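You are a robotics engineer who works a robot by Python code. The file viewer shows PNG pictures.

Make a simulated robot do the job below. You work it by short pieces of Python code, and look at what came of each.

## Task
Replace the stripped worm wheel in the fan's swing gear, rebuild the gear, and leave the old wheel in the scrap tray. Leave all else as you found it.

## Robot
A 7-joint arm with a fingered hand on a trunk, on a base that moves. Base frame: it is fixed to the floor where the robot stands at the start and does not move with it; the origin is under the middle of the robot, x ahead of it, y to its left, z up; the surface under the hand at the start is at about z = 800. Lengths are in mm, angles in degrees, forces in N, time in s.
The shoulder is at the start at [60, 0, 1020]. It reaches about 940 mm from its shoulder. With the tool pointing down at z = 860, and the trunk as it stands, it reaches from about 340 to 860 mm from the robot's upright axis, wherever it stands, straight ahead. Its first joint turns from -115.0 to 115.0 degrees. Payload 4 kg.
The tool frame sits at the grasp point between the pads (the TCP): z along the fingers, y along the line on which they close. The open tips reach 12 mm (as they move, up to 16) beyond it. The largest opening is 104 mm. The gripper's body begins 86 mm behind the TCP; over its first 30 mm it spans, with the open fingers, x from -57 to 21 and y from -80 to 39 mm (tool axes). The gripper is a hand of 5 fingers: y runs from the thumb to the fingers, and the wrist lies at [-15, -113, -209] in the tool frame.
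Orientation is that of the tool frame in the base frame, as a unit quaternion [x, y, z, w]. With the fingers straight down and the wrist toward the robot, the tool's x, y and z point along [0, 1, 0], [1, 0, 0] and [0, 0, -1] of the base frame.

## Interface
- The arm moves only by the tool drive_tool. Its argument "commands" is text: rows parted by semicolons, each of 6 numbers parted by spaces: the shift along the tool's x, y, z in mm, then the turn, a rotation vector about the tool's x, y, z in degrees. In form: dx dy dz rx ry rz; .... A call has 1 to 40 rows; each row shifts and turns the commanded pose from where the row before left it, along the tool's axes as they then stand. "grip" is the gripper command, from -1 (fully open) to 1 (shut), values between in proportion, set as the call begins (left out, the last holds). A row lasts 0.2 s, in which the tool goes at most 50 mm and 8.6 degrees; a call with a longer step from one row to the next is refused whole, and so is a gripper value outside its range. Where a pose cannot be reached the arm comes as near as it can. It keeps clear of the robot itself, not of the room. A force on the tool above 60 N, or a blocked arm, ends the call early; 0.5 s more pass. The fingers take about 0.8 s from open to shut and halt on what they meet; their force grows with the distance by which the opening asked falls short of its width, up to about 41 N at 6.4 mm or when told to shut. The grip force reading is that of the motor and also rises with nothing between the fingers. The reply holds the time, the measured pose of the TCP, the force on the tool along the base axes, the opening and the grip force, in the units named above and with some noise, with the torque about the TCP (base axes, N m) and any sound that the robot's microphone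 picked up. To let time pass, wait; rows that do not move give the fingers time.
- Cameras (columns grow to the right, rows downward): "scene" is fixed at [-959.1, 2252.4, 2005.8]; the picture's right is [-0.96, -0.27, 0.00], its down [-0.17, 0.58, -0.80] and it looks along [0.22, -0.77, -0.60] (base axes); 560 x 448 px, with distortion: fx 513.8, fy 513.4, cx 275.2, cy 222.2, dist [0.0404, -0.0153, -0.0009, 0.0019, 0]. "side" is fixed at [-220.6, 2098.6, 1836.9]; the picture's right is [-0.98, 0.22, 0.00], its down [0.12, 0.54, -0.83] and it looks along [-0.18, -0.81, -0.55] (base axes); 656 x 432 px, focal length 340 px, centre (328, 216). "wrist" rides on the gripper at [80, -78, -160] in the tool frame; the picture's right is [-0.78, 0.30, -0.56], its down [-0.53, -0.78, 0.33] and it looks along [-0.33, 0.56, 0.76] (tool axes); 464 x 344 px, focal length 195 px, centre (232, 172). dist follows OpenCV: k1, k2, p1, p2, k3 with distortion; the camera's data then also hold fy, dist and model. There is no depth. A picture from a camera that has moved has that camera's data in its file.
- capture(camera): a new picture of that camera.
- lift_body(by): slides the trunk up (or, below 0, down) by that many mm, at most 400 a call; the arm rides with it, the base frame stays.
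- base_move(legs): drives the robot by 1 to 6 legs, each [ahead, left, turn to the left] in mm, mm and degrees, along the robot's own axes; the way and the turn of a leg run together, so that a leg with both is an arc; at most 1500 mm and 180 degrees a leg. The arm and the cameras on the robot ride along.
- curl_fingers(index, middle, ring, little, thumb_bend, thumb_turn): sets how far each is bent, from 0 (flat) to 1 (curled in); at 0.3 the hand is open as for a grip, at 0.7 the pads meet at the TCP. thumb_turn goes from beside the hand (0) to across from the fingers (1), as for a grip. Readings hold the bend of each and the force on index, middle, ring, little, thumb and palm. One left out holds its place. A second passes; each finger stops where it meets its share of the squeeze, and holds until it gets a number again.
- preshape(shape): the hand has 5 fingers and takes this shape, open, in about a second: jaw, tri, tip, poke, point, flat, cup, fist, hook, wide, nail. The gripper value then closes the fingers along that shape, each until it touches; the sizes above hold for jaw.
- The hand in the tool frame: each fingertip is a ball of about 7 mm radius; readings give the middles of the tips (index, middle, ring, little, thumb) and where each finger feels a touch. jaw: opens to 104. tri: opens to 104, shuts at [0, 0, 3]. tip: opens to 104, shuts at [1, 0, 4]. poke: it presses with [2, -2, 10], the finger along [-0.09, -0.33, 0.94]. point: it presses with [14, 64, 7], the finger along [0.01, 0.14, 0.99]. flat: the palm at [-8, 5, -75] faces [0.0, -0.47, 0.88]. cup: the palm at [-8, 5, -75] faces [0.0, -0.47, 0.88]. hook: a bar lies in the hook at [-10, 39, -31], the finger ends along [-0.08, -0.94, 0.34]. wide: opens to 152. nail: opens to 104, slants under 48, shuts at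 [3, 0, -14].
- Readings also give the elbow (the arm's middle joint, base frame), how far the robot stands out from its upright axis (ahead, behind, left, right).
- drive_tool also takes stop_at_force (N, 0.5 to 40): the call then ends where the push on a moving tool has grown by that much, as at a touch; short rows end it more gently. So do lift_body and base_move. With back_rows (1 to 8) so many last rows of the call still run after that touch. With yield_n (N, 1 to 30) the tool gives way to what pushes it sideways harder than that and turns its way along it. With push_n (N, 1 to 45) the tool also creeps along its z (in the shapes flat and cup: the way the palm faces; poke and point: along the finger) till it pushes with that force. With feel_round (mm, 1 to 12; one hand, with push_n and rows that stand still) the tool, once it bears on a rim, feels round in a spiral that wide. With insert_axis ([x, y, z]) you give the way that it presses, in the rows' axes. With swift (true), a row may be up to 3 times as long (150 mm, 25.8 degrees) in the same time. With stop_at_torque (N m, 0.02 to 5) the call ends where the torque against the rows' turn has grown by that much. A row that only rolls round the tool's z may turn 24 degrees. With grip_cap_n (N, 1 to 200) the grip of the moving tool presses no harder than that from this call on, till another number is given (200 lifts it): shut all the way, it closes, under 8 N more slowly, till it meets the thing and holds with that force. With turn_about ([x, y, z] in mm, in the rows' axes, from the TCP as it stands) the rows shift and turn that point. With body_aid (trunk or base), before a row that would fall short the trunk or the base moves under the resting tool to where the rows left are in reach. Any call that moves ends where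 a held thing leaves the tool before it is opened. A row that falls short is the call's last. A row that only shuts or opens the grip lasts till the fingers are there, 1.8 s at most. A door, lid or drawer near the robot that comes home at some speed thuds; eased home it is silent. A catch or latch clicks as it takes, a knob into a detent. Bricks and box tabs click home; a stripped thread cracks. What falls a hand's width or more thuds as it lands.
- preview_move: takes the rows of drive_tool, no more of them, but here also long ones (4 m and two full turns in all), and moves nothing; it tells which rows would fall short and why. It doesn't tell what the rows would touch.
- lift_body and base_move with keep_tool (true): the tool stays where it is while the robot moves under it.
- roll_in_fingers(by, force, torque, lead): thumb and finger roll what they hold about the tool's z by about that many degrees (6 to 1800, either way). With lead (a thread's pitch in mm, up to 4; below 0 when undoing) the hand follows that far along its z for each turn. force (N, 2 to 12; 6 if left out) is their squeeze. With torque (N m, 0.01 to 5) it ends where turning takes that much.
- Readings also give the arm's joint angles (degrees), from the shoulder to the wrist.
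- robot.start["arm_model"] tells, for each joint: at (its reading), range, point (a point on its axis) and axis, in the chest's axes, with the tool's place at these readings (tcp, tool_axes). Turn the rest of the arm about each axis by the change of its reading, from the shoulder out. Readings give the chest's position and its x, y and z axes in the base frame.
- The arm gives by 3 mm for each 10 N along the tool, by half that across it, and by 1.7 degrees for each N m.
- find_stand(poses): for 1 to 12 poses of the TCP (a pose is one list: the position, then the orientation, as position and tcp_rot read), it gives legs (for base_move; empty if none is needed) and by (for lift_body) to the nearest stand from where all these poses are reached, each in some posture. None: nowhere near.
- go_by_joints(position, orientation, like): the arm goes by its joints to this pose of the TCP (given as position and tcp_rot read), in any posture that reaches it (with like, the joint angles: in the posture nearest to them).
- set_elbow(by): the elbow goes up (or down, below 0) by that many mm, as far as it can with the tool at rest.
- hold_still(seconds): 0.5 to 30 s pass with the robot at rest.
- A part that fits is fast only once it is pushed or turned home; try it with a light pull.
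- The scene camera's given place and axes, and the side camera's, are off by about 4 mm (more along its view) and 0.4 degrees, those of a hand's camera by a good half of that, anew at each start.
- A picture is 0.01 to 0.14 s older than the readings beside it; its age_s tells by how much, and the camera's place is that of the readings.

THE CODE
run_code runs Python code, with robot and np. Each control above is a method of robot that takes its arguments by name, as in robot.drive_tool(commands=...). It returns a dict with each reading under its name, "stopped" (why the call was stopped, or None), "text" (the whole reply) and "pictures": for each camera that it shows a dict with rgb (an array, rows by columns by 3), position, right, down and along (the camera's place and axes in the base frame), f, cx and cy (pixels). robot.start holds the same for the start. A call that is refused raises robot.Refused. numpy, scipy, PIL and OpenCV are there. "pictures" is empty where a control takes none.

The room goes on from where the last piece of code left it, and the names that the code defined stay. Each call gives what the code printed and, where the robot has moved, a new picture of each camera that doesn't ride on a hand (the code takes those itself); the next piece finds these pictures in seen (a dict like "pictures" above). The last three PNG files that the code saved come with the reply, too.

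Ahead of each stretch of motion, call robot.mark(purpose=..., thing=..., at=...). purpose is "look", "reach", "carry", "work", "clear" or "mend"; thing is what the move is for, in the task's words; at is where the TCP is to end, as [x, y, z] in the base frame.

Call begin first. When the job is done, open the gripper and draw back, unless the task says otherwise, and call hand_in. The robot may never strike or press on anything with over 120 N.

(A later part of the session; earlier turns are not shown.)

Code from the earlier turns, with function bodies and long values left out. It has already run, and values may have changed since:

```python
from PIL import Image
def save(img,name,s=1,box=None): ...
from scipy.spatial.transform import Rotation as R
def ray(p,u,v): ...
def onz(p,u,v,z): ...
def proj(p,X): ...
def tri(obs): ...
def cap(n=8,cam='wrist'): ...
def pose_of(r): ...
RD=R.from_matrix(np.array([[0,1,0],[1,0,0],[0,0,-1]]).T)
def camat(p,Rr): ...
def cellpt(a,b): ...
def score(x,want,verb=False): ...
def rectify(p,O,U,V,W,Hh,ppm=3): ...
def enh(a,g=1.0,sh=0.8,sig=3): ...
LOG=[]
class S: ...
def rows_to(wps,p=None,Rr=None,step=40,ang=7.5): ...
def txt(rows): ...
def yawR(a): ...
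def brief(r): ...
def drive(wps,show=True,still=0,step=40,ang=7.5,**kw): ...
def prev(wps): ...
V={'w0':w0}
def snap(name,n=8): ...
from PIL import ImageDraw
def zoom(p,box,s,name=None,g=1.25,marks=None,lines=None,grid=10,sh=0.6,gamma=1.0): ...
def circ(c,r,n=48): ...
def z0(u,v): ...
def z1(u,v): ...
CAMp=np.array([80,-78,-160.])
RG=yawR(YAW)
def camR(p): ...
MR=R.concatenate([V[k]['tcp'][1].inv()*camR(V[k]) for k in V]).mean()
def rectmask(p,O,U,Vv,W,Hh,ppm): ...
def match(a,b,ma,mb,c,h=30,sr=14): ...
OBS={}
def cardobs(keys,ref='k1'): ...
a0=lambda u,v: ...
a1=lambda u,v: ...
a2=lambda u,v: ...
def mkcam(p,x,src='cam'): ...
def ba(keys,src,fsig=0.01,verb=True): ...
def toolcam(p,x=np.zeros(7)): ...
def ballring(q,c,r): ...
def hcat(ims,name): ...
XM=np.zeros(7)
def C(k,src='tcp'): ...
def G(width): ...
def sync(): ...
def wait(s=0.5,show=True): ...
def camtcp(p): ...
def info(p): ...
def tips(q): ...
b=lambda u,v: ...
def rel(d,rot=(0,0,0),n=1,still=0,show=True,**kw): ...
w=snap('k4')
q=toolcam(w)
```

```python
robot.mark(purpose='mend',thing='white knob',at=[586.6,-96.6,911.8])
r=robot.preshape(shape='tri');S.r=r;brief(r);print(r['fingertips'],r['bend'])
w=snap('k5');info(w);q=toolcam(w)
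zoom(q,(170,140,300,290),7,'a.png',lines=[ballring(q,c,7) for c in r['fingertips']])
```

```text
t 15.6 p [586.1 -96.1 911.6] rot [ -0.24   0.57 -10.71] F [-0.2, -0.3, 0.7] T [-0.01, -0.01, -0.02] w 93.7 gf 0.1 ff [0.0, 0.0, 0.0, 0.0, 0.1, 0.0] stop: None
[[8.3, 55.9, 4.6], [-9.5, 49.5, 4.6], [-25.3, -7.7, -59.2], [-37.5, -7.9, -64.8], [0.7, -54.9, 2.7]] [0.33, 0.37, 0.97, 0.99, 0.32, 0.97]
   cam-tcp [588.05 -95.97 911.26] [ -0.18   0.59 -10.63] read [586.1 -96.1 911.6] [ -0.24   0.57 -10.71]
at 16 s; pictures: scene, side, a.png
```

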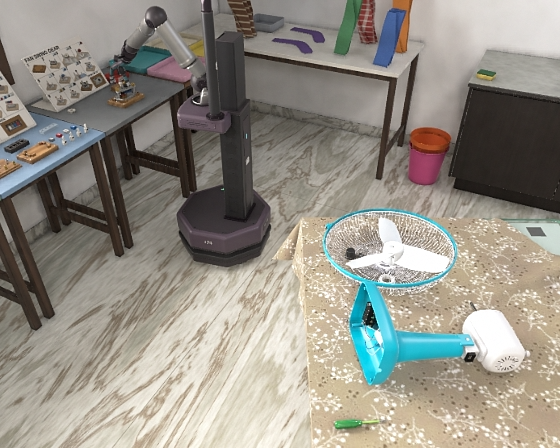

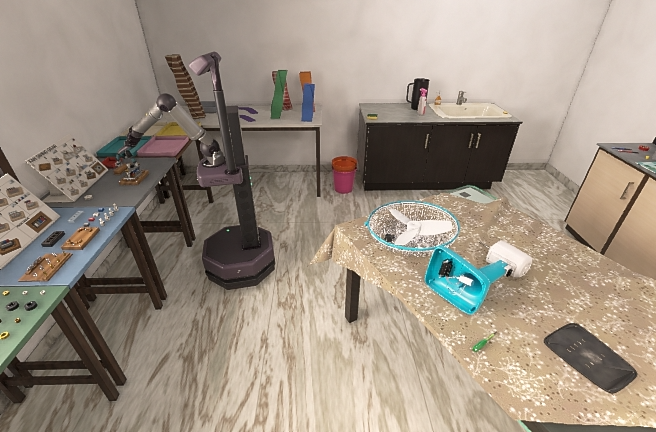

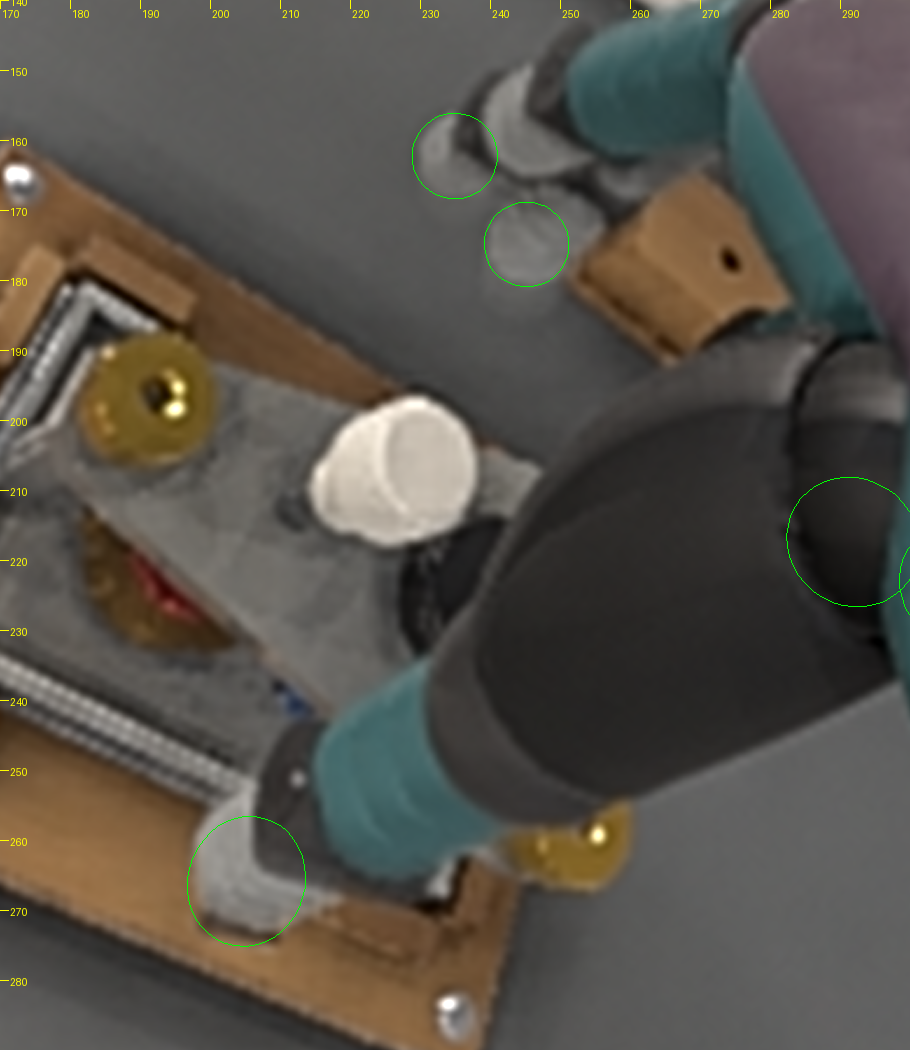

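```python
def rel(d,rot=(0,0,0),n=1,still=0,show=True,**kw):
    rows=[np.r_[d,rot]/n]*n+[np.zeros(6)]*still
    r=robot.drive_tool(commands=txt(rows),**kw); S.r=r
    LOG.append((r['t'],d,rot,{k:v for k,v in r.items() if k!='pictures'}))
    if show: brief(r); print('   tips',r['fingertips'][0],r['fingertips'][1],r['fingertips'][4])
    return r
def tips(q): return [ballring(q,S.r['fingertips'][i],7) for i in ((0,1,4) if S.r['shape'] in('tri','jaw','wide') else (0,4))]
def look(name,fn='a.png',box=(170,150,290,260),s=10,extra=[],n=8,g=1.25,gamma=1.0):
    w=snap(name,n);w['r']={k:v for k,v in S.r.items() if k!='pictures'};info(w);q=toolcam(w,XM)
    if fn: zoom(q,box,s,fn,lines=tips(q)+extra,g=g,gamma=gamma)
    return w
robot.mark(purpose='reach',thing='white knob',at=[586.1,-96.1,911.6])
rel([0,0,0],still=2,grip=1,grip_cap_n=12)
w=look('k6')
```

```text
t 20.1 p [586.3 -96.1 911.7] rot [  0.     0.49 -10.71] F [1.5, 0.7, 0.3] T [0.0, -0.06, -0.01] w 8.6 gf 12.0 ff [6.3, 6.0, 0.1, 0.0, 10.5, 0.0] stop: None
    ['mean force: [0.62, 0.08, 0.15]', 'touch: [[5.5, 3.6, 5.1], [-6.0, 7.3, 3.9], -, -, [-0.6, -11.0, 3.4]]', "joints allow a turn about the tool's z of: [30.0, -160.0]"]
   tips [9.0, 6.7, 4.4] [-8.7, 10.9, 4.1] [-0.4, -16.0, 2.7]
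   cam-tcp [588.44 -95.98 911.25] [ -0.17   0.5  -10.65] read [586.3 -96.1 911.7] [  0.     0.49 -10.71]
at 20 s; pictures: scene, side, a.png
```

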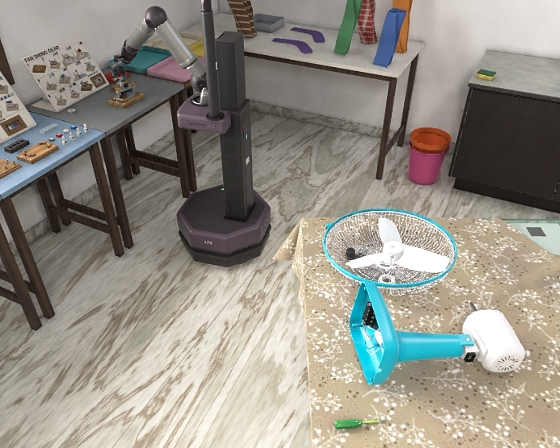

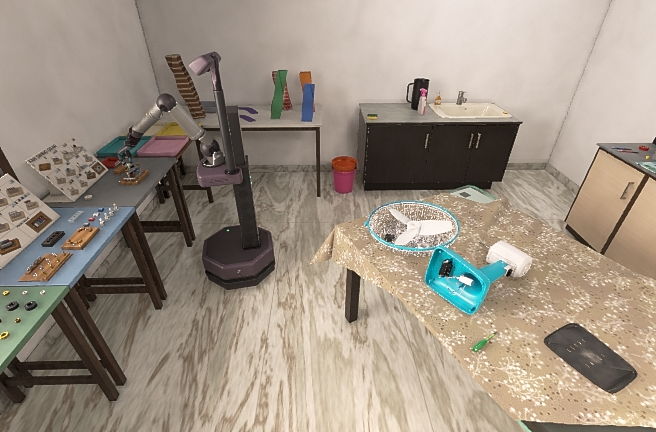

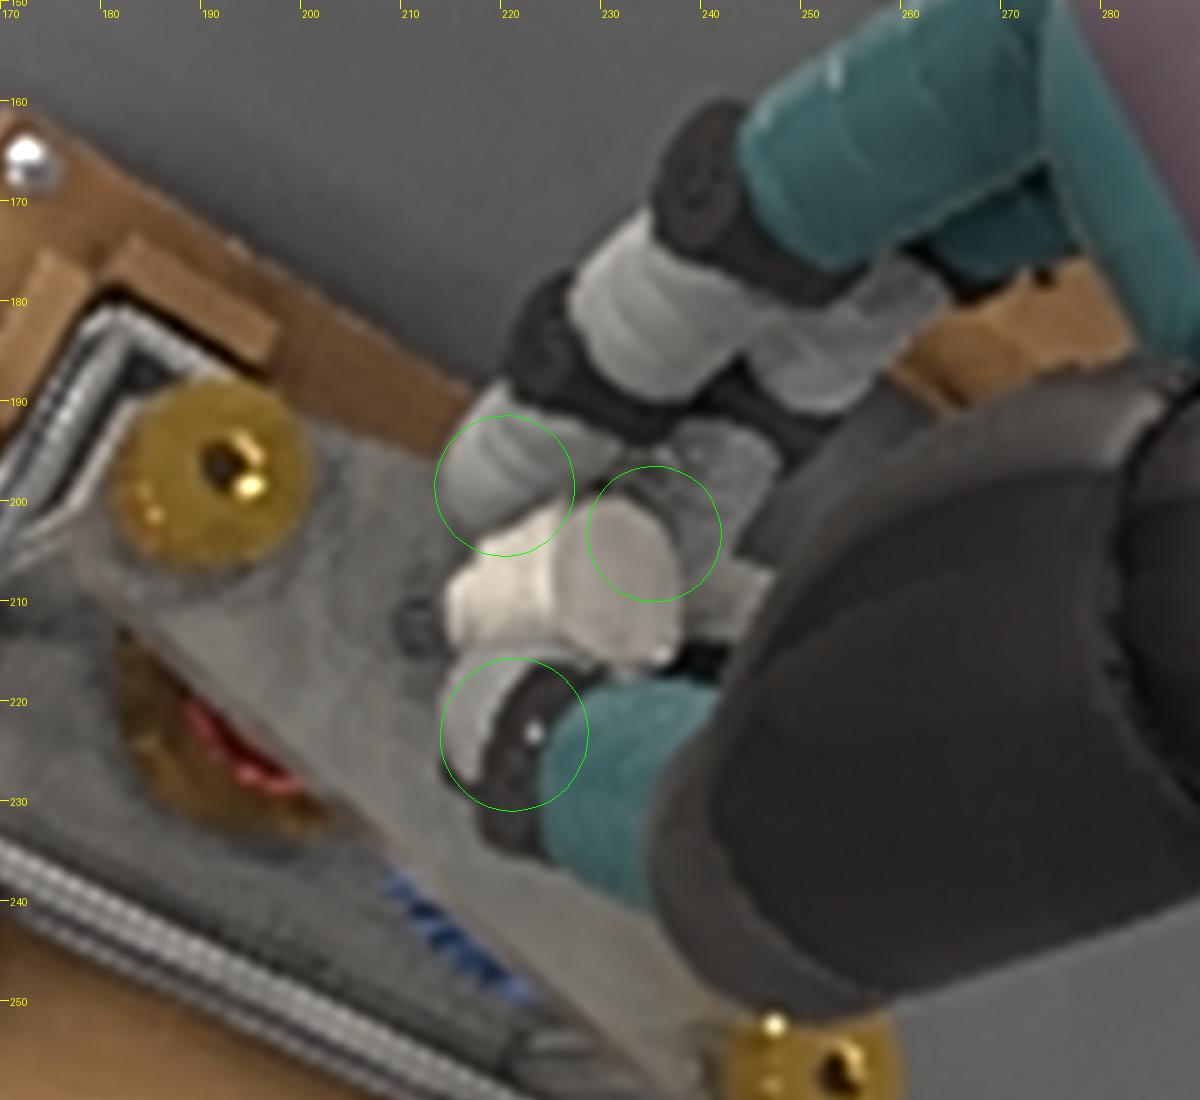

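```python
robot.mark(purpose='work',thing='white knob',at=[586.3,-96.1,931])
rel([0,0,-20],n=6,stop_at_force=14)
w=look('k7')
```

```text
t 21.8 p [586.  -97.2 932. ] rot [ -0.16   0.49 -10.71] F [-0.1, 0.1, -0.3] T [0.0, 0.02, 0.02] w 8.2 gf 12.7 ff [5.4, 5.7, 0.0, 0.0, 10.6, 0.0] stop: None
    ['touch: [[5.9, 3.8, 3.6], [-5.9, 6.7, 3.4], -, -, [-1.4, -11.0, 2.9]]', "joints allow a turn about the tool's z of: [30.0, -150.0]", 'heard: pop']
   tips [9.0, 6.7, 4.4] [-8.7, 10.9, 4.1] [-0.4, -16.0, 2.7]
   cam-tcp [587.56 -97.83 932.11] [ -0.13   0.49 -10.61] read [586.  -97.2 932. ] [ -0.16   0.49 -10.71]
at 22 s; pictures: scene, side, a.png
```

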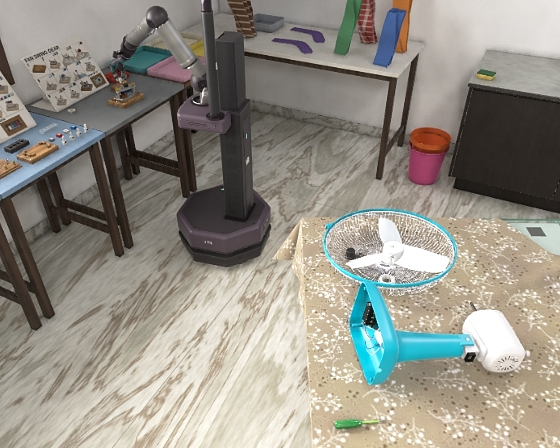

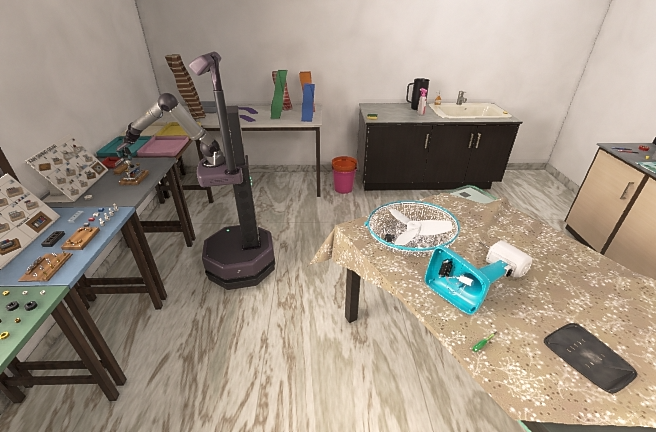

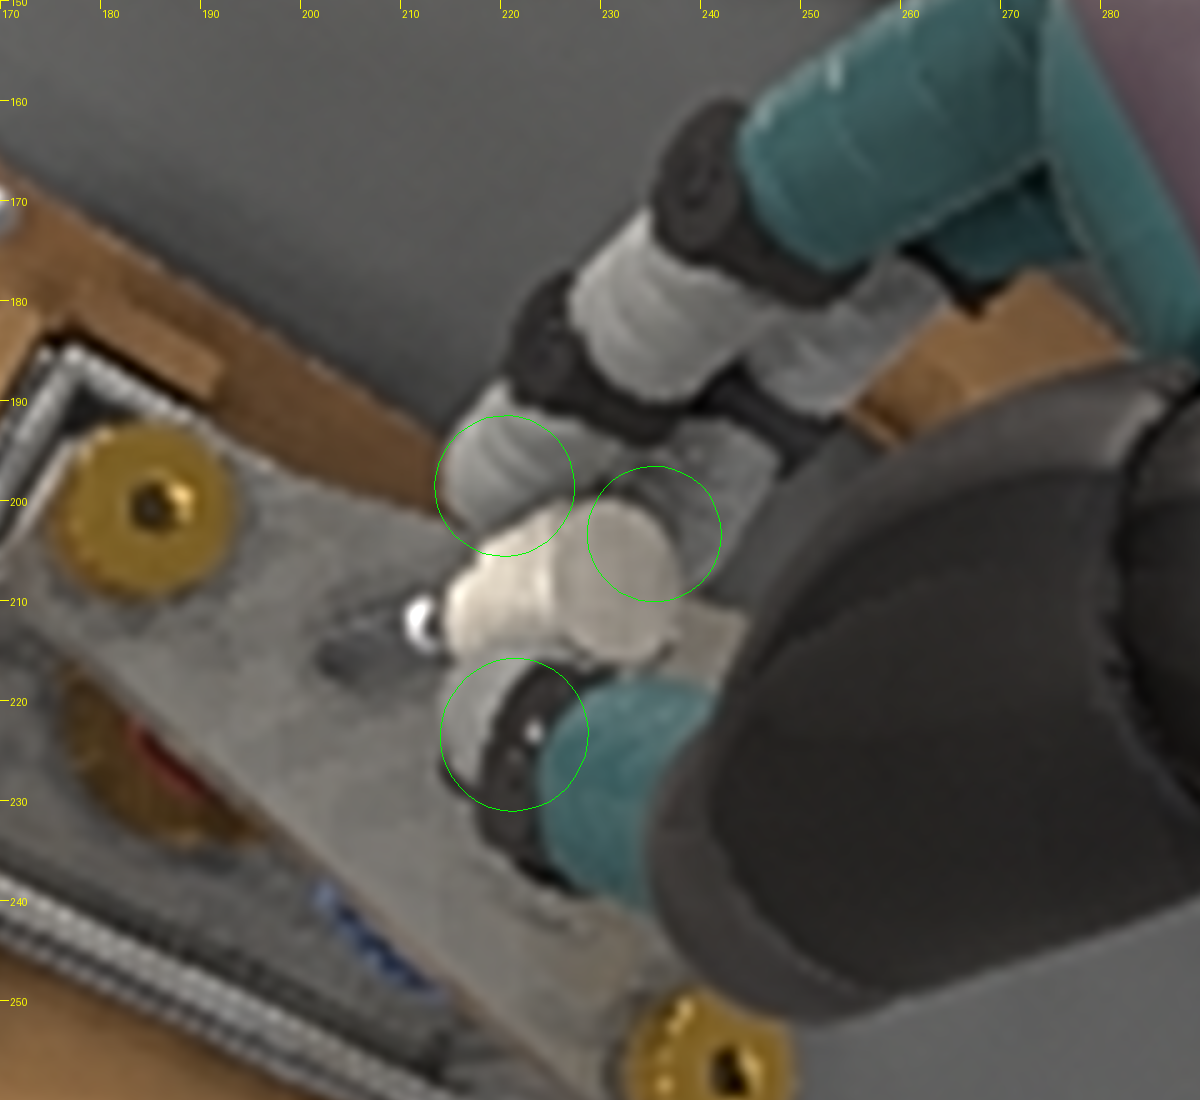

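```python
GO=np.array([586.3,-96.6,0]); EX=RG.apply([1,0,0]); EY=RG.apply([0,1,0])
def g2b(gx,gy,z): return GO+EX*gx+EY*gy+[0,0,z]
def b2g(X): d=np.array(X)-GO; return np.array([d@EX,d@EY,X[2]])
for k,u,v in(('w0',0,115),('w0',268,318),('w0',296,240),('k3',0,322),('k1',0,58),('k1',115,2),('w1',202,201.5),('w1',222.5,206),('w1',236,228)):
    X=onz(C(k),u,v,800 if k!='w1' or u==202 else 826);print(k,X,b2g(X))
q=toolcam(V['k7']);c=np.array([-1.3,-1.0])
zoom(q,(195,185,255,230),20,'a.png',lines=[circ([*c,-4.5],8.5),circ([*c,9.5],9),circ([*c,9.5],5.5),circ([*c,17.5],5.5)])
print(tri([(C('k7'),212.3,212.2),(C('k1'),*proj(C('k1'),[586.3,-96.6,899]))]))
for z in(897,899,901,903):print(onz(C('k7'),212.5,212.2,z))
```

```text
w0 [473.09  82.22 800.  ] [ 154.69 -144.45  800.  ]
w0 [ 377.67 -414.36  800.  ] [-350.97 -146.01  800.  ]
w0 [ 546.08 -462.97  800.  ] [-367.47   28.5   800.  ]
k3 [464.23  36.64 800.  ] [ 108.26 -144.68  800.  ]
k1 [740.65 196.9  800.  ] [317.06  97.17 800.  ]
k1 [989.16 152.52 800.  ] [319.58 349.6  800.  ]
w1 [ 699.54 -203.35  800.  ] [-83.87 131.09 800.  ]
w1 [ 711.18 -237.12  826.  ] [-114.89  148.8   826.  ]
w1 [ 697.94 -294.95  826.  ] [-174.18  146.52  826.  ]
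(array([582.21, -90.15, 914.51]), [array([0. , 0.2]), array([-0. , -0.2])])
[588.06 -98.79 897.  ]
[587.42 -97.82 899.  ]
[586.79 -96.84 901.  ]
[586.15 -95.87 903.  ]
at 22 s; pictures: a.png
```

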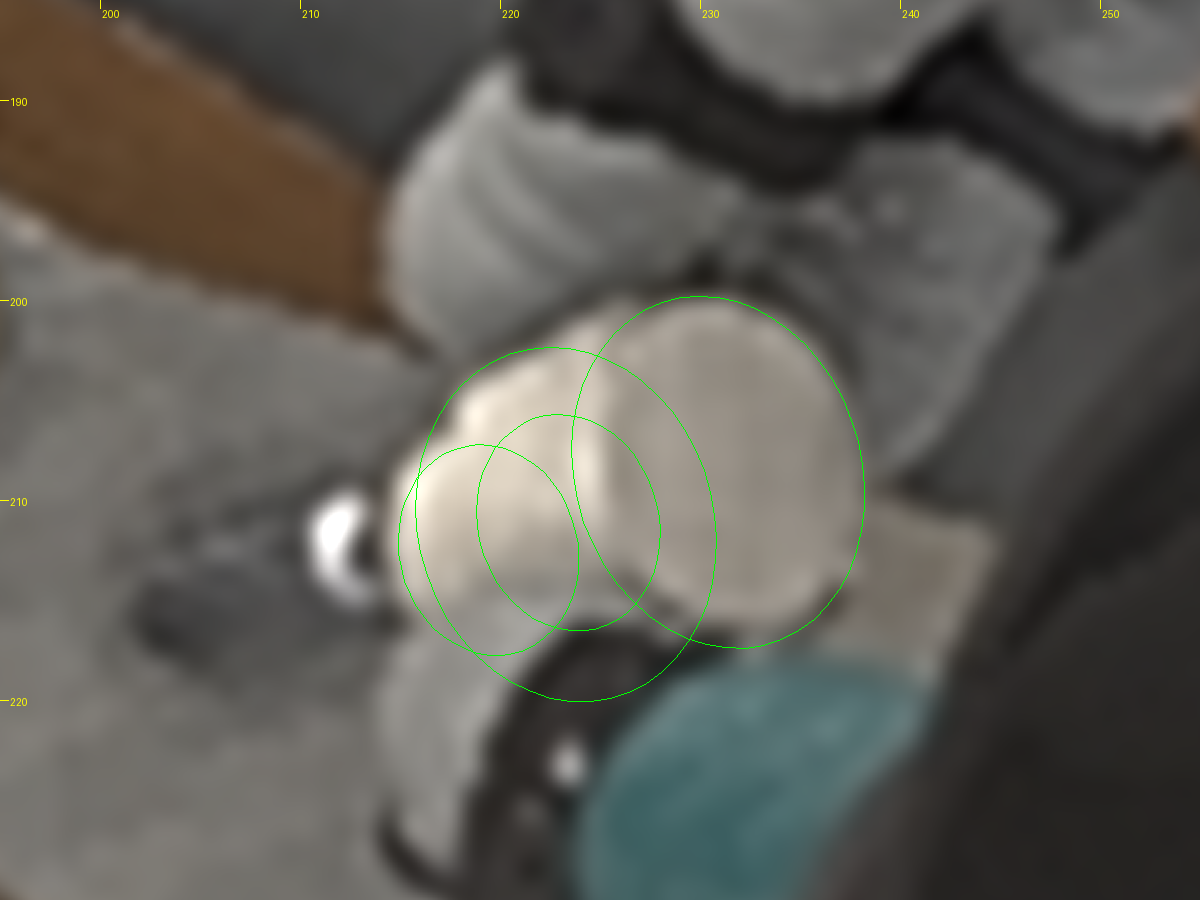

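```python
from scipy.spatial.transform import Slerp
def path(pts,Rend=None,vmax=42,acc=14,vend=6,rad=25,rot_span=(0.0,1.0),p0=None,R0_=None):
    p0=S.p if p0 is None else p0; Ra=S.R if R0_ is None else R0_; Rend=Ra if Rend is None else Rend
    Pp=[np.array(p0,float)]+[np.array(p,float) for p in pts]
    dense=[Pp[0]]
    for i in range(1,len(Pp)-1):
        a,b_,c=Pp[i-1],Pp[i],Pp[i+1]
        la,lc=np.linalg.norm(b_-a),np.linalg.norm(c-b_)
        ra=min(rad,la*(0.9 if i==1 else 0.5));rc=min(rad,lc*(0.9 if i==len(Pp)-2 else 0.5))
        A=b_+(a-b_)/max(la,1e-9)*ra;Cc=b_+(c-b_)/max(lc,1e-9)*rc
        for t in np.linspace(0,1,12): dense.append((1-t)**2*A+2*t*(1-t)*b_+t*t*Cc)
    dense.append(Pp[-1]);dense=np.array(dense)
    s=np.r_[0,np.cumsum(np.linalg.norm(np.diff(dense,axis=0),axis=1))];L=s[-1]
    ang=np.degrees((Ra.inv()*Rend).magnitude())
    if ang>1: vmax=min(vmax,7.5*L*(rot_span[1]-rot_span[0])/ang)
    n=1
    while True:
        v=np.array([min(vmax,acc*(i+1),vend+acc*(n-1-i)) for i in range(n)],float)
        if v.sum()>=L: break
        n+=1
    ss=np.cumsum(v)*L/v.sum()
    rv=(Ra.inv()*Rend).as_rotvec();out=[]
    for x in ss:
        f=np.clip((x/max(L,1e-9)-rot_span[0])/(rot_span[1]-rot_span[0]),0,1)
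        out.append((np.array([np.interp(x,s,dense[:,j]) for j in range(3)]),Ra*R.from_rotvec(rv*f),49.9))
    return out
def go(pts,Rend=RG,still=0,**kw):
    sync()
    pk={k:kw.pop(k) for k in('vmax','acc','vend','rad','rot_span') if k in kw}
    return drive(path(pts,Rend,**pk),still=still,ang=8.5,**kw)
robot.mark(purpose='carry',thing='white knob',at=g2b(125,-50,818).round(1).tolist())
go([g2b(0,0,945),g2b(125,-50,935),g2b(125,-50,828)],rad=40)
rel([0,0,16],n=16,stop_at_force=2)
w=look('k8')
```

```text
t 24.4 p [561.7  35.  828.9] rot [  0.16  -0.32 -10.71] F [0.1, 0.1, 0.7] T [-0.01, 0.04, -0.01] w 8.1 gf 11.2 ff [5.8, 6.0, 0.0, 0.0, 10.5, 0.0] stop: None
    ['touch: [[6.0, 4.2, 3.7], [-5.9, 7.0, 4.3], -, -, [-1.0, -10.7, 2.8]]', "joints allow a turn about the tool's z of: [0.0, 0.0]"]
t 27.1 p [562.   34.7 818.9] rot [  0.16  -0.32 -10.71] F [0.1, 0.1, 0.4] T [0.01, 0.01, -0.02] w 8.0 gf 11.6 ff [6.8, 6.9, 0.0, 0.1, 11.0, 0.0] stop: stopped in row 11: the force on the tool changed by as much as was asked; the commanded pose now lies on the row's line, as far along as the tool got
    ['touch: [[5.9, 4.1, 4.5], [-6.3, 7.0, 3.7], -, -, [-0.8, -11.8, 2.7]]', "joints allow a turn about the tool's z of: [0.0, -350.0]", "stopped in row 11: the force on the tool changed by as much as was asked; the commanded pose now lies on the row's line, as far along as the tool got"]
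   tips [9.0, 6.7, 4.4] [-9.0, 10.0, 4.1] [-0.4, -16.0, 2.7]
   cam-tcp [563.16  35.91 819.74] [  0.15  -0.3  -10.64] read [562.   34.7 818.9] [  0.16  -0.32 -10.71]
at 27 s; pictures: scene, side, a.png
```

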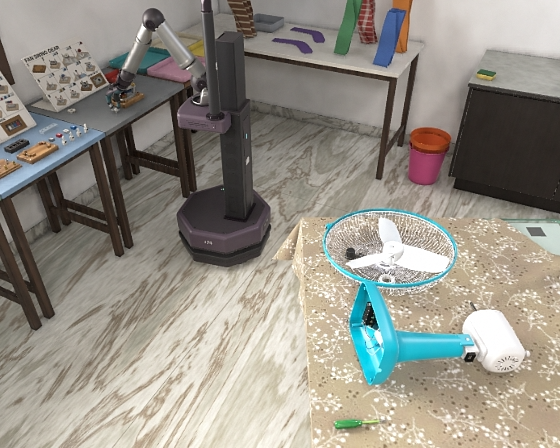

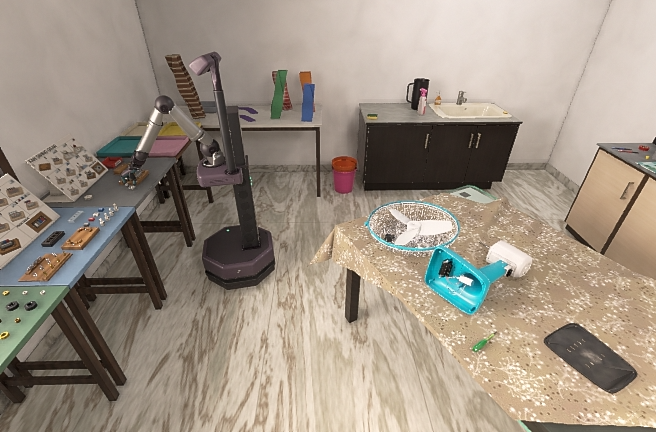

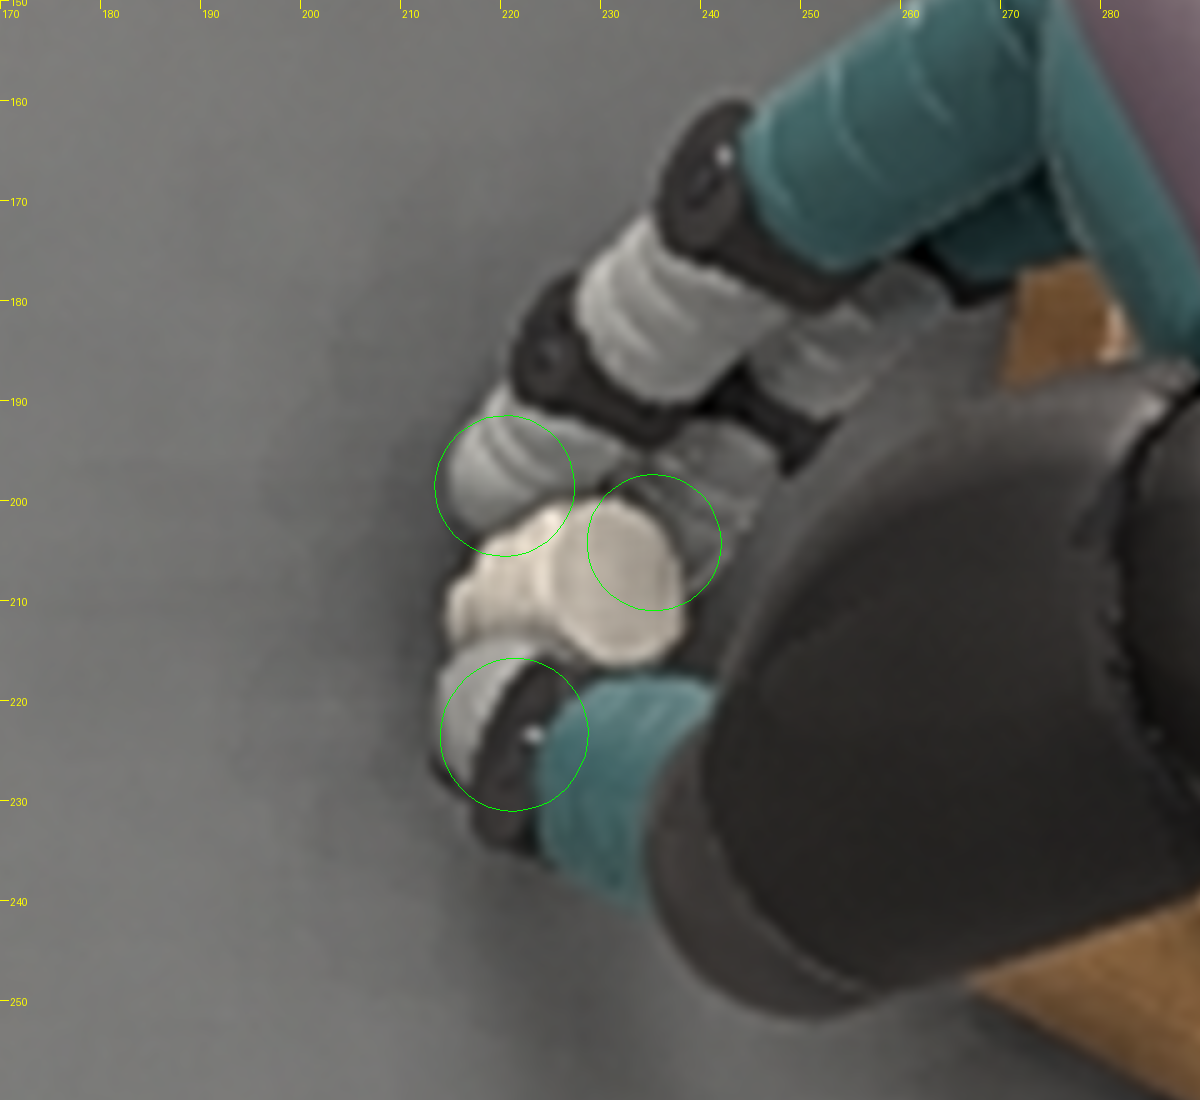

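```python
print(S.r['joint angles'],S.r['elbow'])
PARK={'knob':pose_of(S.r)}
robot.mark(purpose='clear',thing='white knob',at=g2b(125,-50,860).round(1).tolist())
rel([0,0,0],still=1,grip=G(42))
w=look('k9')
for k in('k1','k3','k5'): print(k)
# crank measure
i1=zoom(C('w1'),(145,200,185,245),14,g=2.2,lines=[circ(g2b(-32,0,z),12.5) for z in(882,890)])
i2=zoom(C('k1'),(198,210,238,255),14,g=2.2,lines=[circ(g2b(-32,0,z),12.5) for z in(882,890)])
i3=zoom(C('w0'),(185,110,225,155),14,g=2.2,lines=[circ(g2b(-32,0,z),12.5) for z in(882,890)])
hcat([i1,i2,i3],'b.png')
```

```text
[-21.3, 33.6, -18.5, 112.8, -110.8, 1.7, 130.1] [241.9, 70.6, 1311.2]
t 28.6 p [562.   34.9 819. ] rot [  0.08  -0.24 -10.71] F [0.0, 0.5, -0.4] T [-0.03, 0.01, -0.01] w 42.5 gf 0.0 ff [0.0, 0.0, 0.0, 0.0, 0.0, 0.1] stop: None
    ['mean force: [0.02, -0.01, 0.2]', "joints allow a turn about the tool's z of: [0.0, -350.0]"]
   tips [9.4, 28.0, 3.7] [-8.3, 28.1, 4.8] [-0.6, -28.7, 2.9]
   cam-tcp [563.14  36.1  819.88] [  0.14  -0.32 -10.62] read [562.   34.9 819. ] [  0.08  -0.24 -10.71]
k1
k3
k5
at 29 s; pictures: scene, side, a.png, b.png
```

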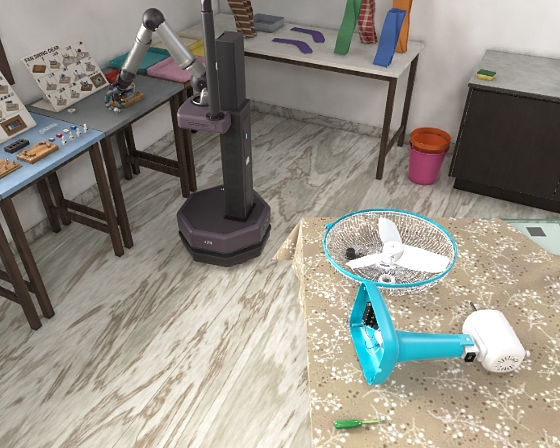

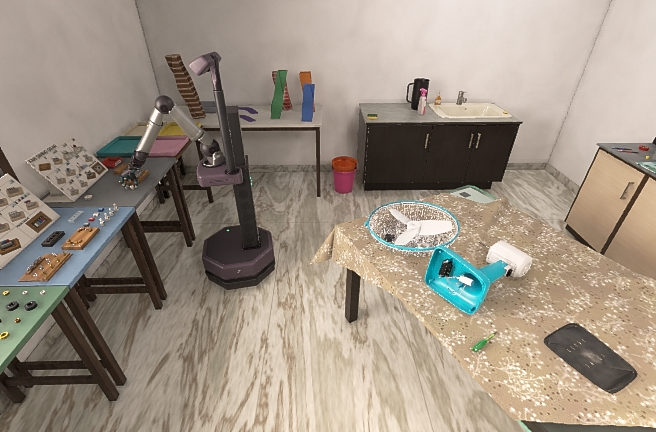

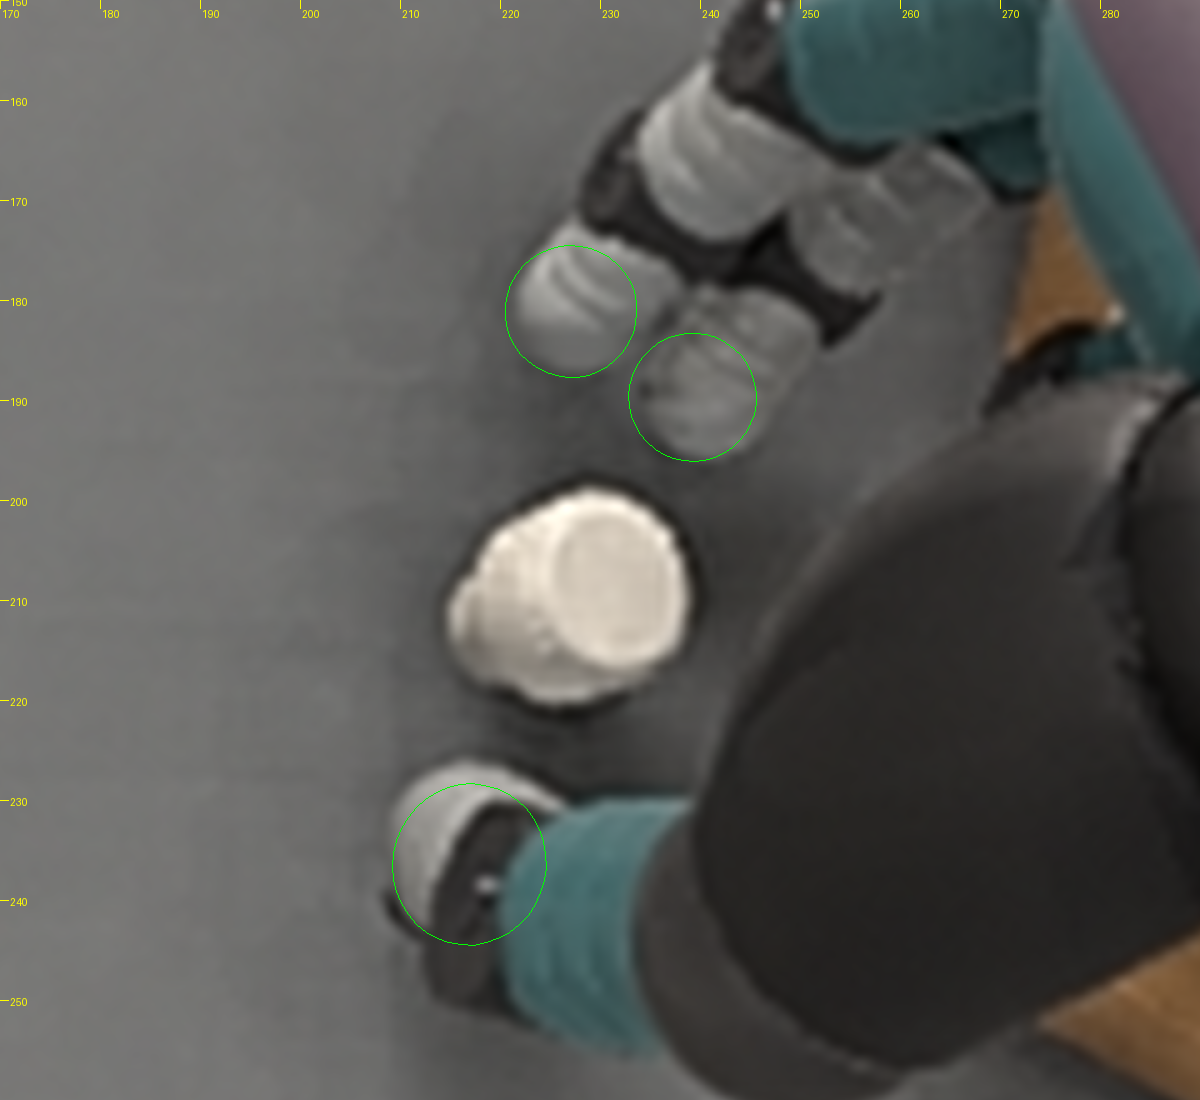

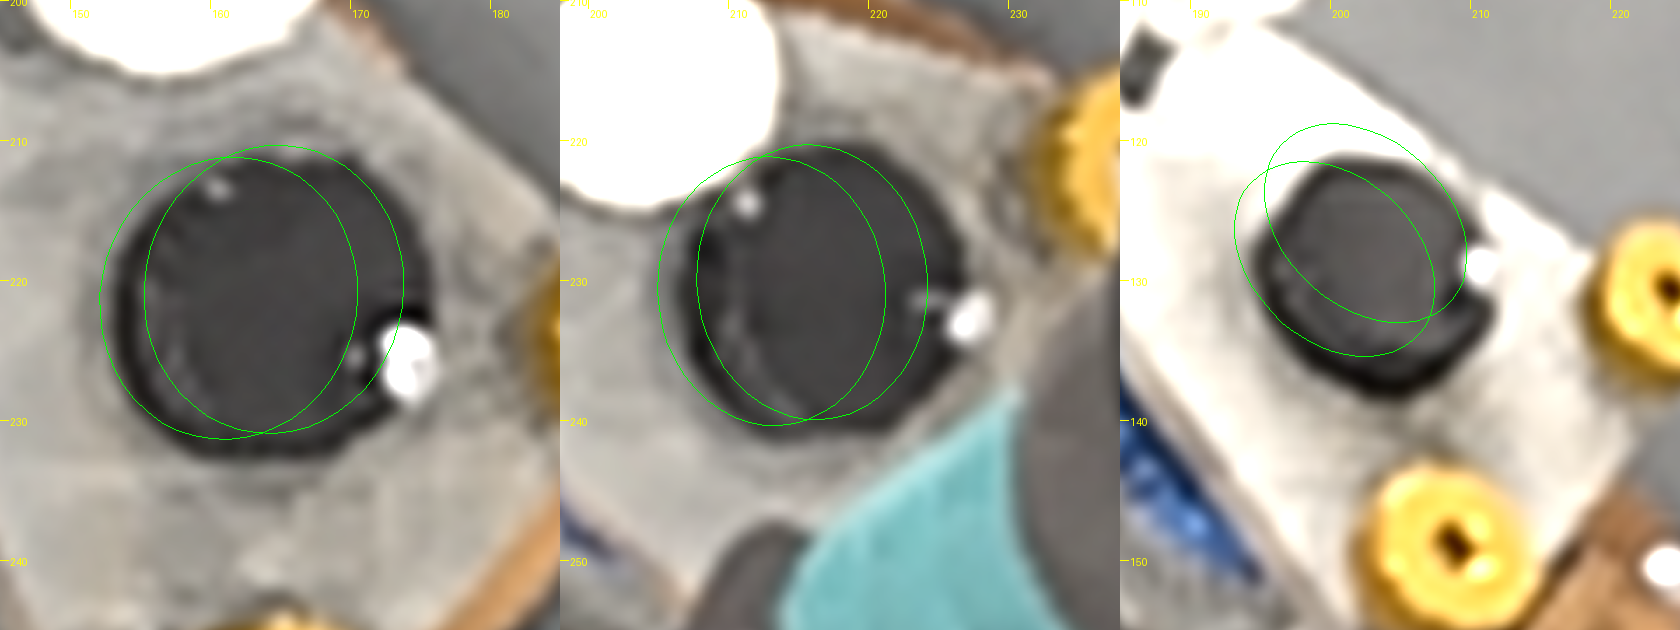

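```python
robot.mark(purpose='reach',thing='black crank',at=g2b(-34.5,0,891).round(1).tolist())
go([g2b(125,-50,940),g2b(-34.5,0,945),g2b(-34.5,0,925)],rad=45,grip=G(36))
r=robot.lift_body(by=-110,keep_tool=True);S.r=r;brief(r);print(r['joint angles'],r['elbow'],r['chest position'])
wait()
w=look('c0',None)
c=C('c0')
zoom(c,(160,175,260,265),12,'a.png',g=1.8,lines=[circ(g2b(-34.5,0,z),12.5) for z in(882,890)],marks=[g2b(0,0,900),g2b(31,0,889.5),g2b(-62,27,889.5),g2b(-62,-27,889.5)])
```

```text
t 31.1 p [ 579.3 -129.8  926.9] rot [  0.16   0.   -10.71] F [-0.4, -0.9, 1.0] T [-0.03, -0.03, 0.02] w 36.7 gf 0.1 ff [0.0, 0.0, 0.1, 0.0, 0.0, 0.0] stop: None
    ["joints allow a turn about the tool's z of: [30.0, -150.0]"]
t 33.4 p [ 578.9 -129.3  926.9] rot [  0.     0.   -10.71] F [0.3, 1.2, 0.6] T [-0.02, 0.01, -0.01] w 36.7 gf 0.0 ff [0.0, 0.1, 0.0, 0.0, 0.1, 0.0] stop: None
[-31.2, 26.2, -64.2, 93.7, -133.0, -43.6, 141.8] [192.2, 79.4, 1222.6] [-0.3, -0.2, 909.6]
t 33.9 p [ 578.1 -128.8  926.3] rot [  0.     0.   -10.71] F [0.3, 0.4, -0.4] T [0.0, -0.01, 0.0] w 36.7 gf 0.2 ff [0.0, 0.1, 0.0, 0.0, 0.0, 0.0] stop: None
    ['mean force: [0.01, 0.08, 0.34]']
   tips [8.9, 25.0, 3.7] [-0.2, -26.1, 3.1] bend [0.56, 0.56, 0.95, 0.96, 0.55, 1.0]
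   cam-tcp [ 581.46 -129.46  925.81] [  0.08  -0.11 -10.67] read [ 578.1 -128.8  926.3] [  0.     0.   -10.71]
at 34 s; pictures: scene, side, a.png
```

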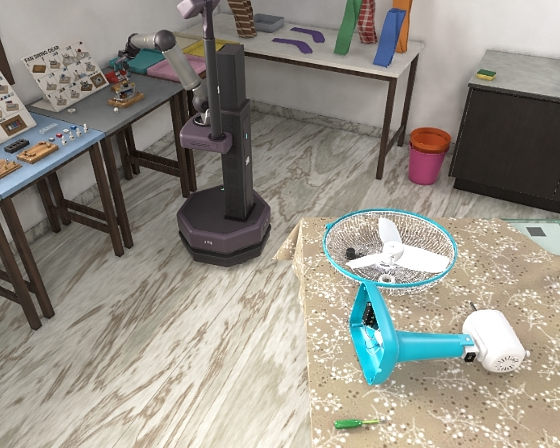

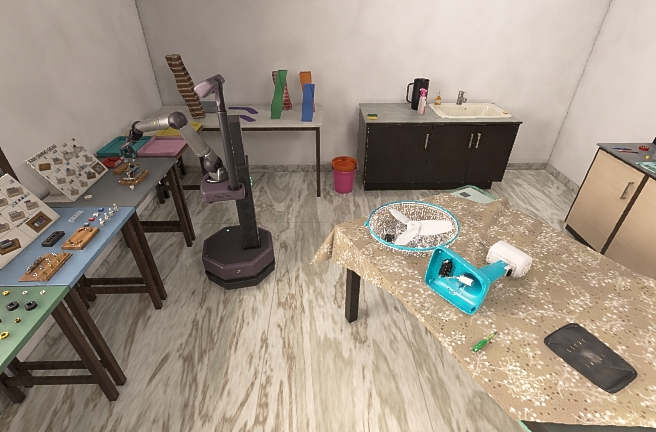

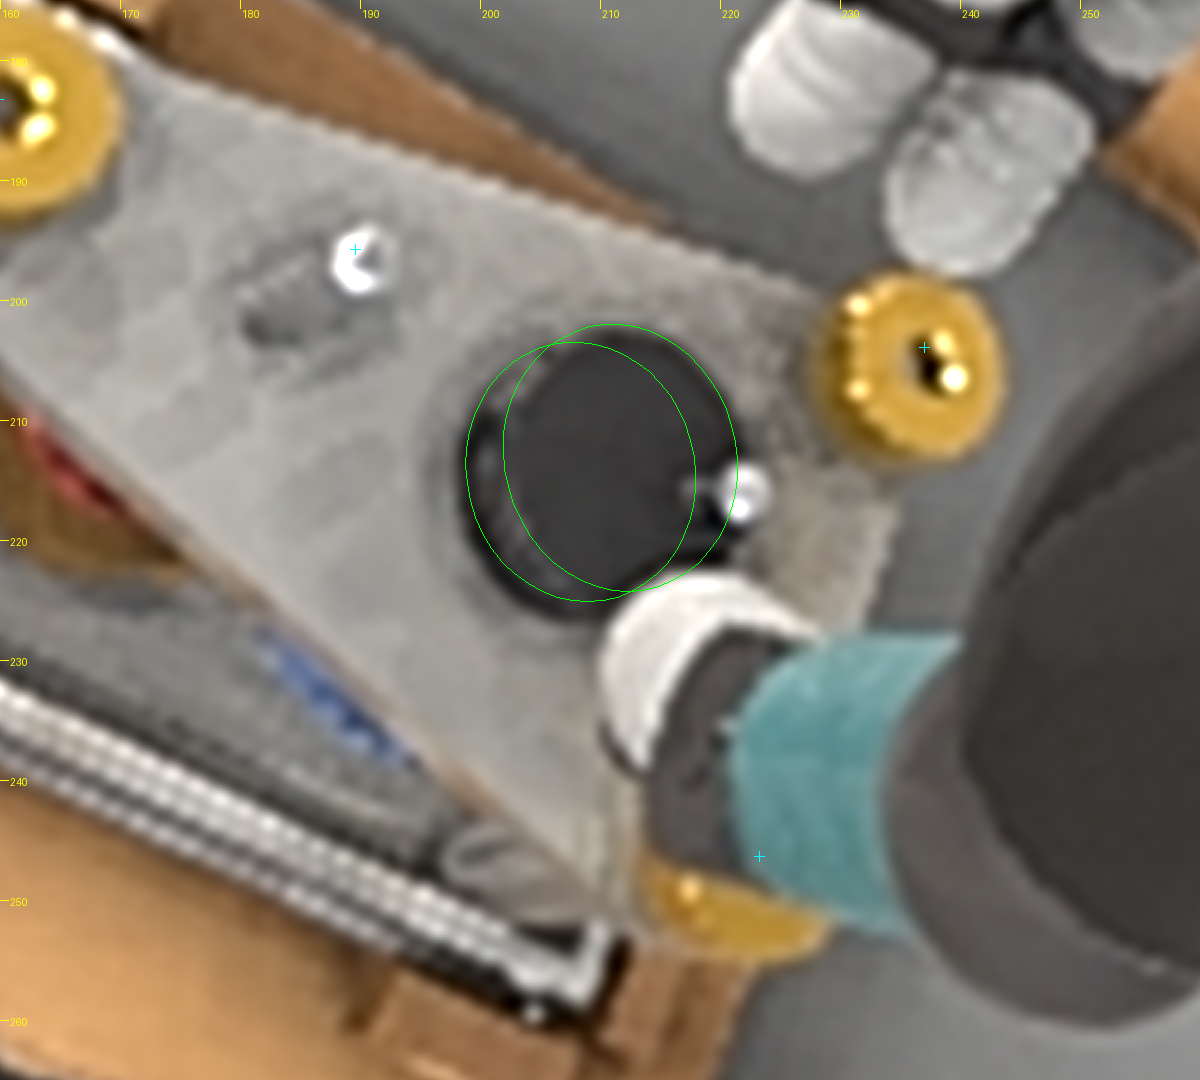

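```python
def topdown(c,z,gx0=90,gy0=-80,W=200,Hh=160,ppm=6):
    # image x = -gx, image y = -gy (as the robot sees it)
    return rectify(c,g2b(gx0,gy0+Hh,z),-EX,-EY,W,Hh,ppm)
def tdimg(c,z,gx0=90,gy0=-80,W=200,Hh=160,ppm=6,g=1.3,circles=[],gamma=1.0,grid=10):
    a=enh(topdown(c,z,gx0,gy0,W,Hh,ppm),g,0.5,ppm);a=255*(a/255)**gamma
    im=Image.fromarray(a.astype(np.uint8));d=ImageDraw.Draw(im)
    for gx in range(int(np.ceil((gx0-W)/grid))*grid,int(gx0)+1,grid):
        u=(gx0-gx)*ppm;d.line([(u,0),(u,8)],fill='yellow');d.text((u+2,8),str(gx),fill='yellow')
    for gy in range(int(np.ceil(gy0/grid))*grid,int(gy0+Hh)+1,grid):
        v=(gy0+Hh-gy)*ppm;d.line([(0,v),(8,v)],fill='yellow');d.text((10,v-4),str(gy),fill='yellow')
    for gx,gy,r_ in circles:
        u=(gx0-gx)*ppm;v=(gy0+Hh-gy)*ppm;d.ellipse([u-r_*ppm,v-r_*ppm,u+r_*ppm,v+r_*ppm],outline=(0,255,0))
    return im
tdimg(C('k3'),824).save('a.png');tdimg(C('c0'),824).save('b.png')
```

```text
at 34 s; pictures: a.png, b.png
```

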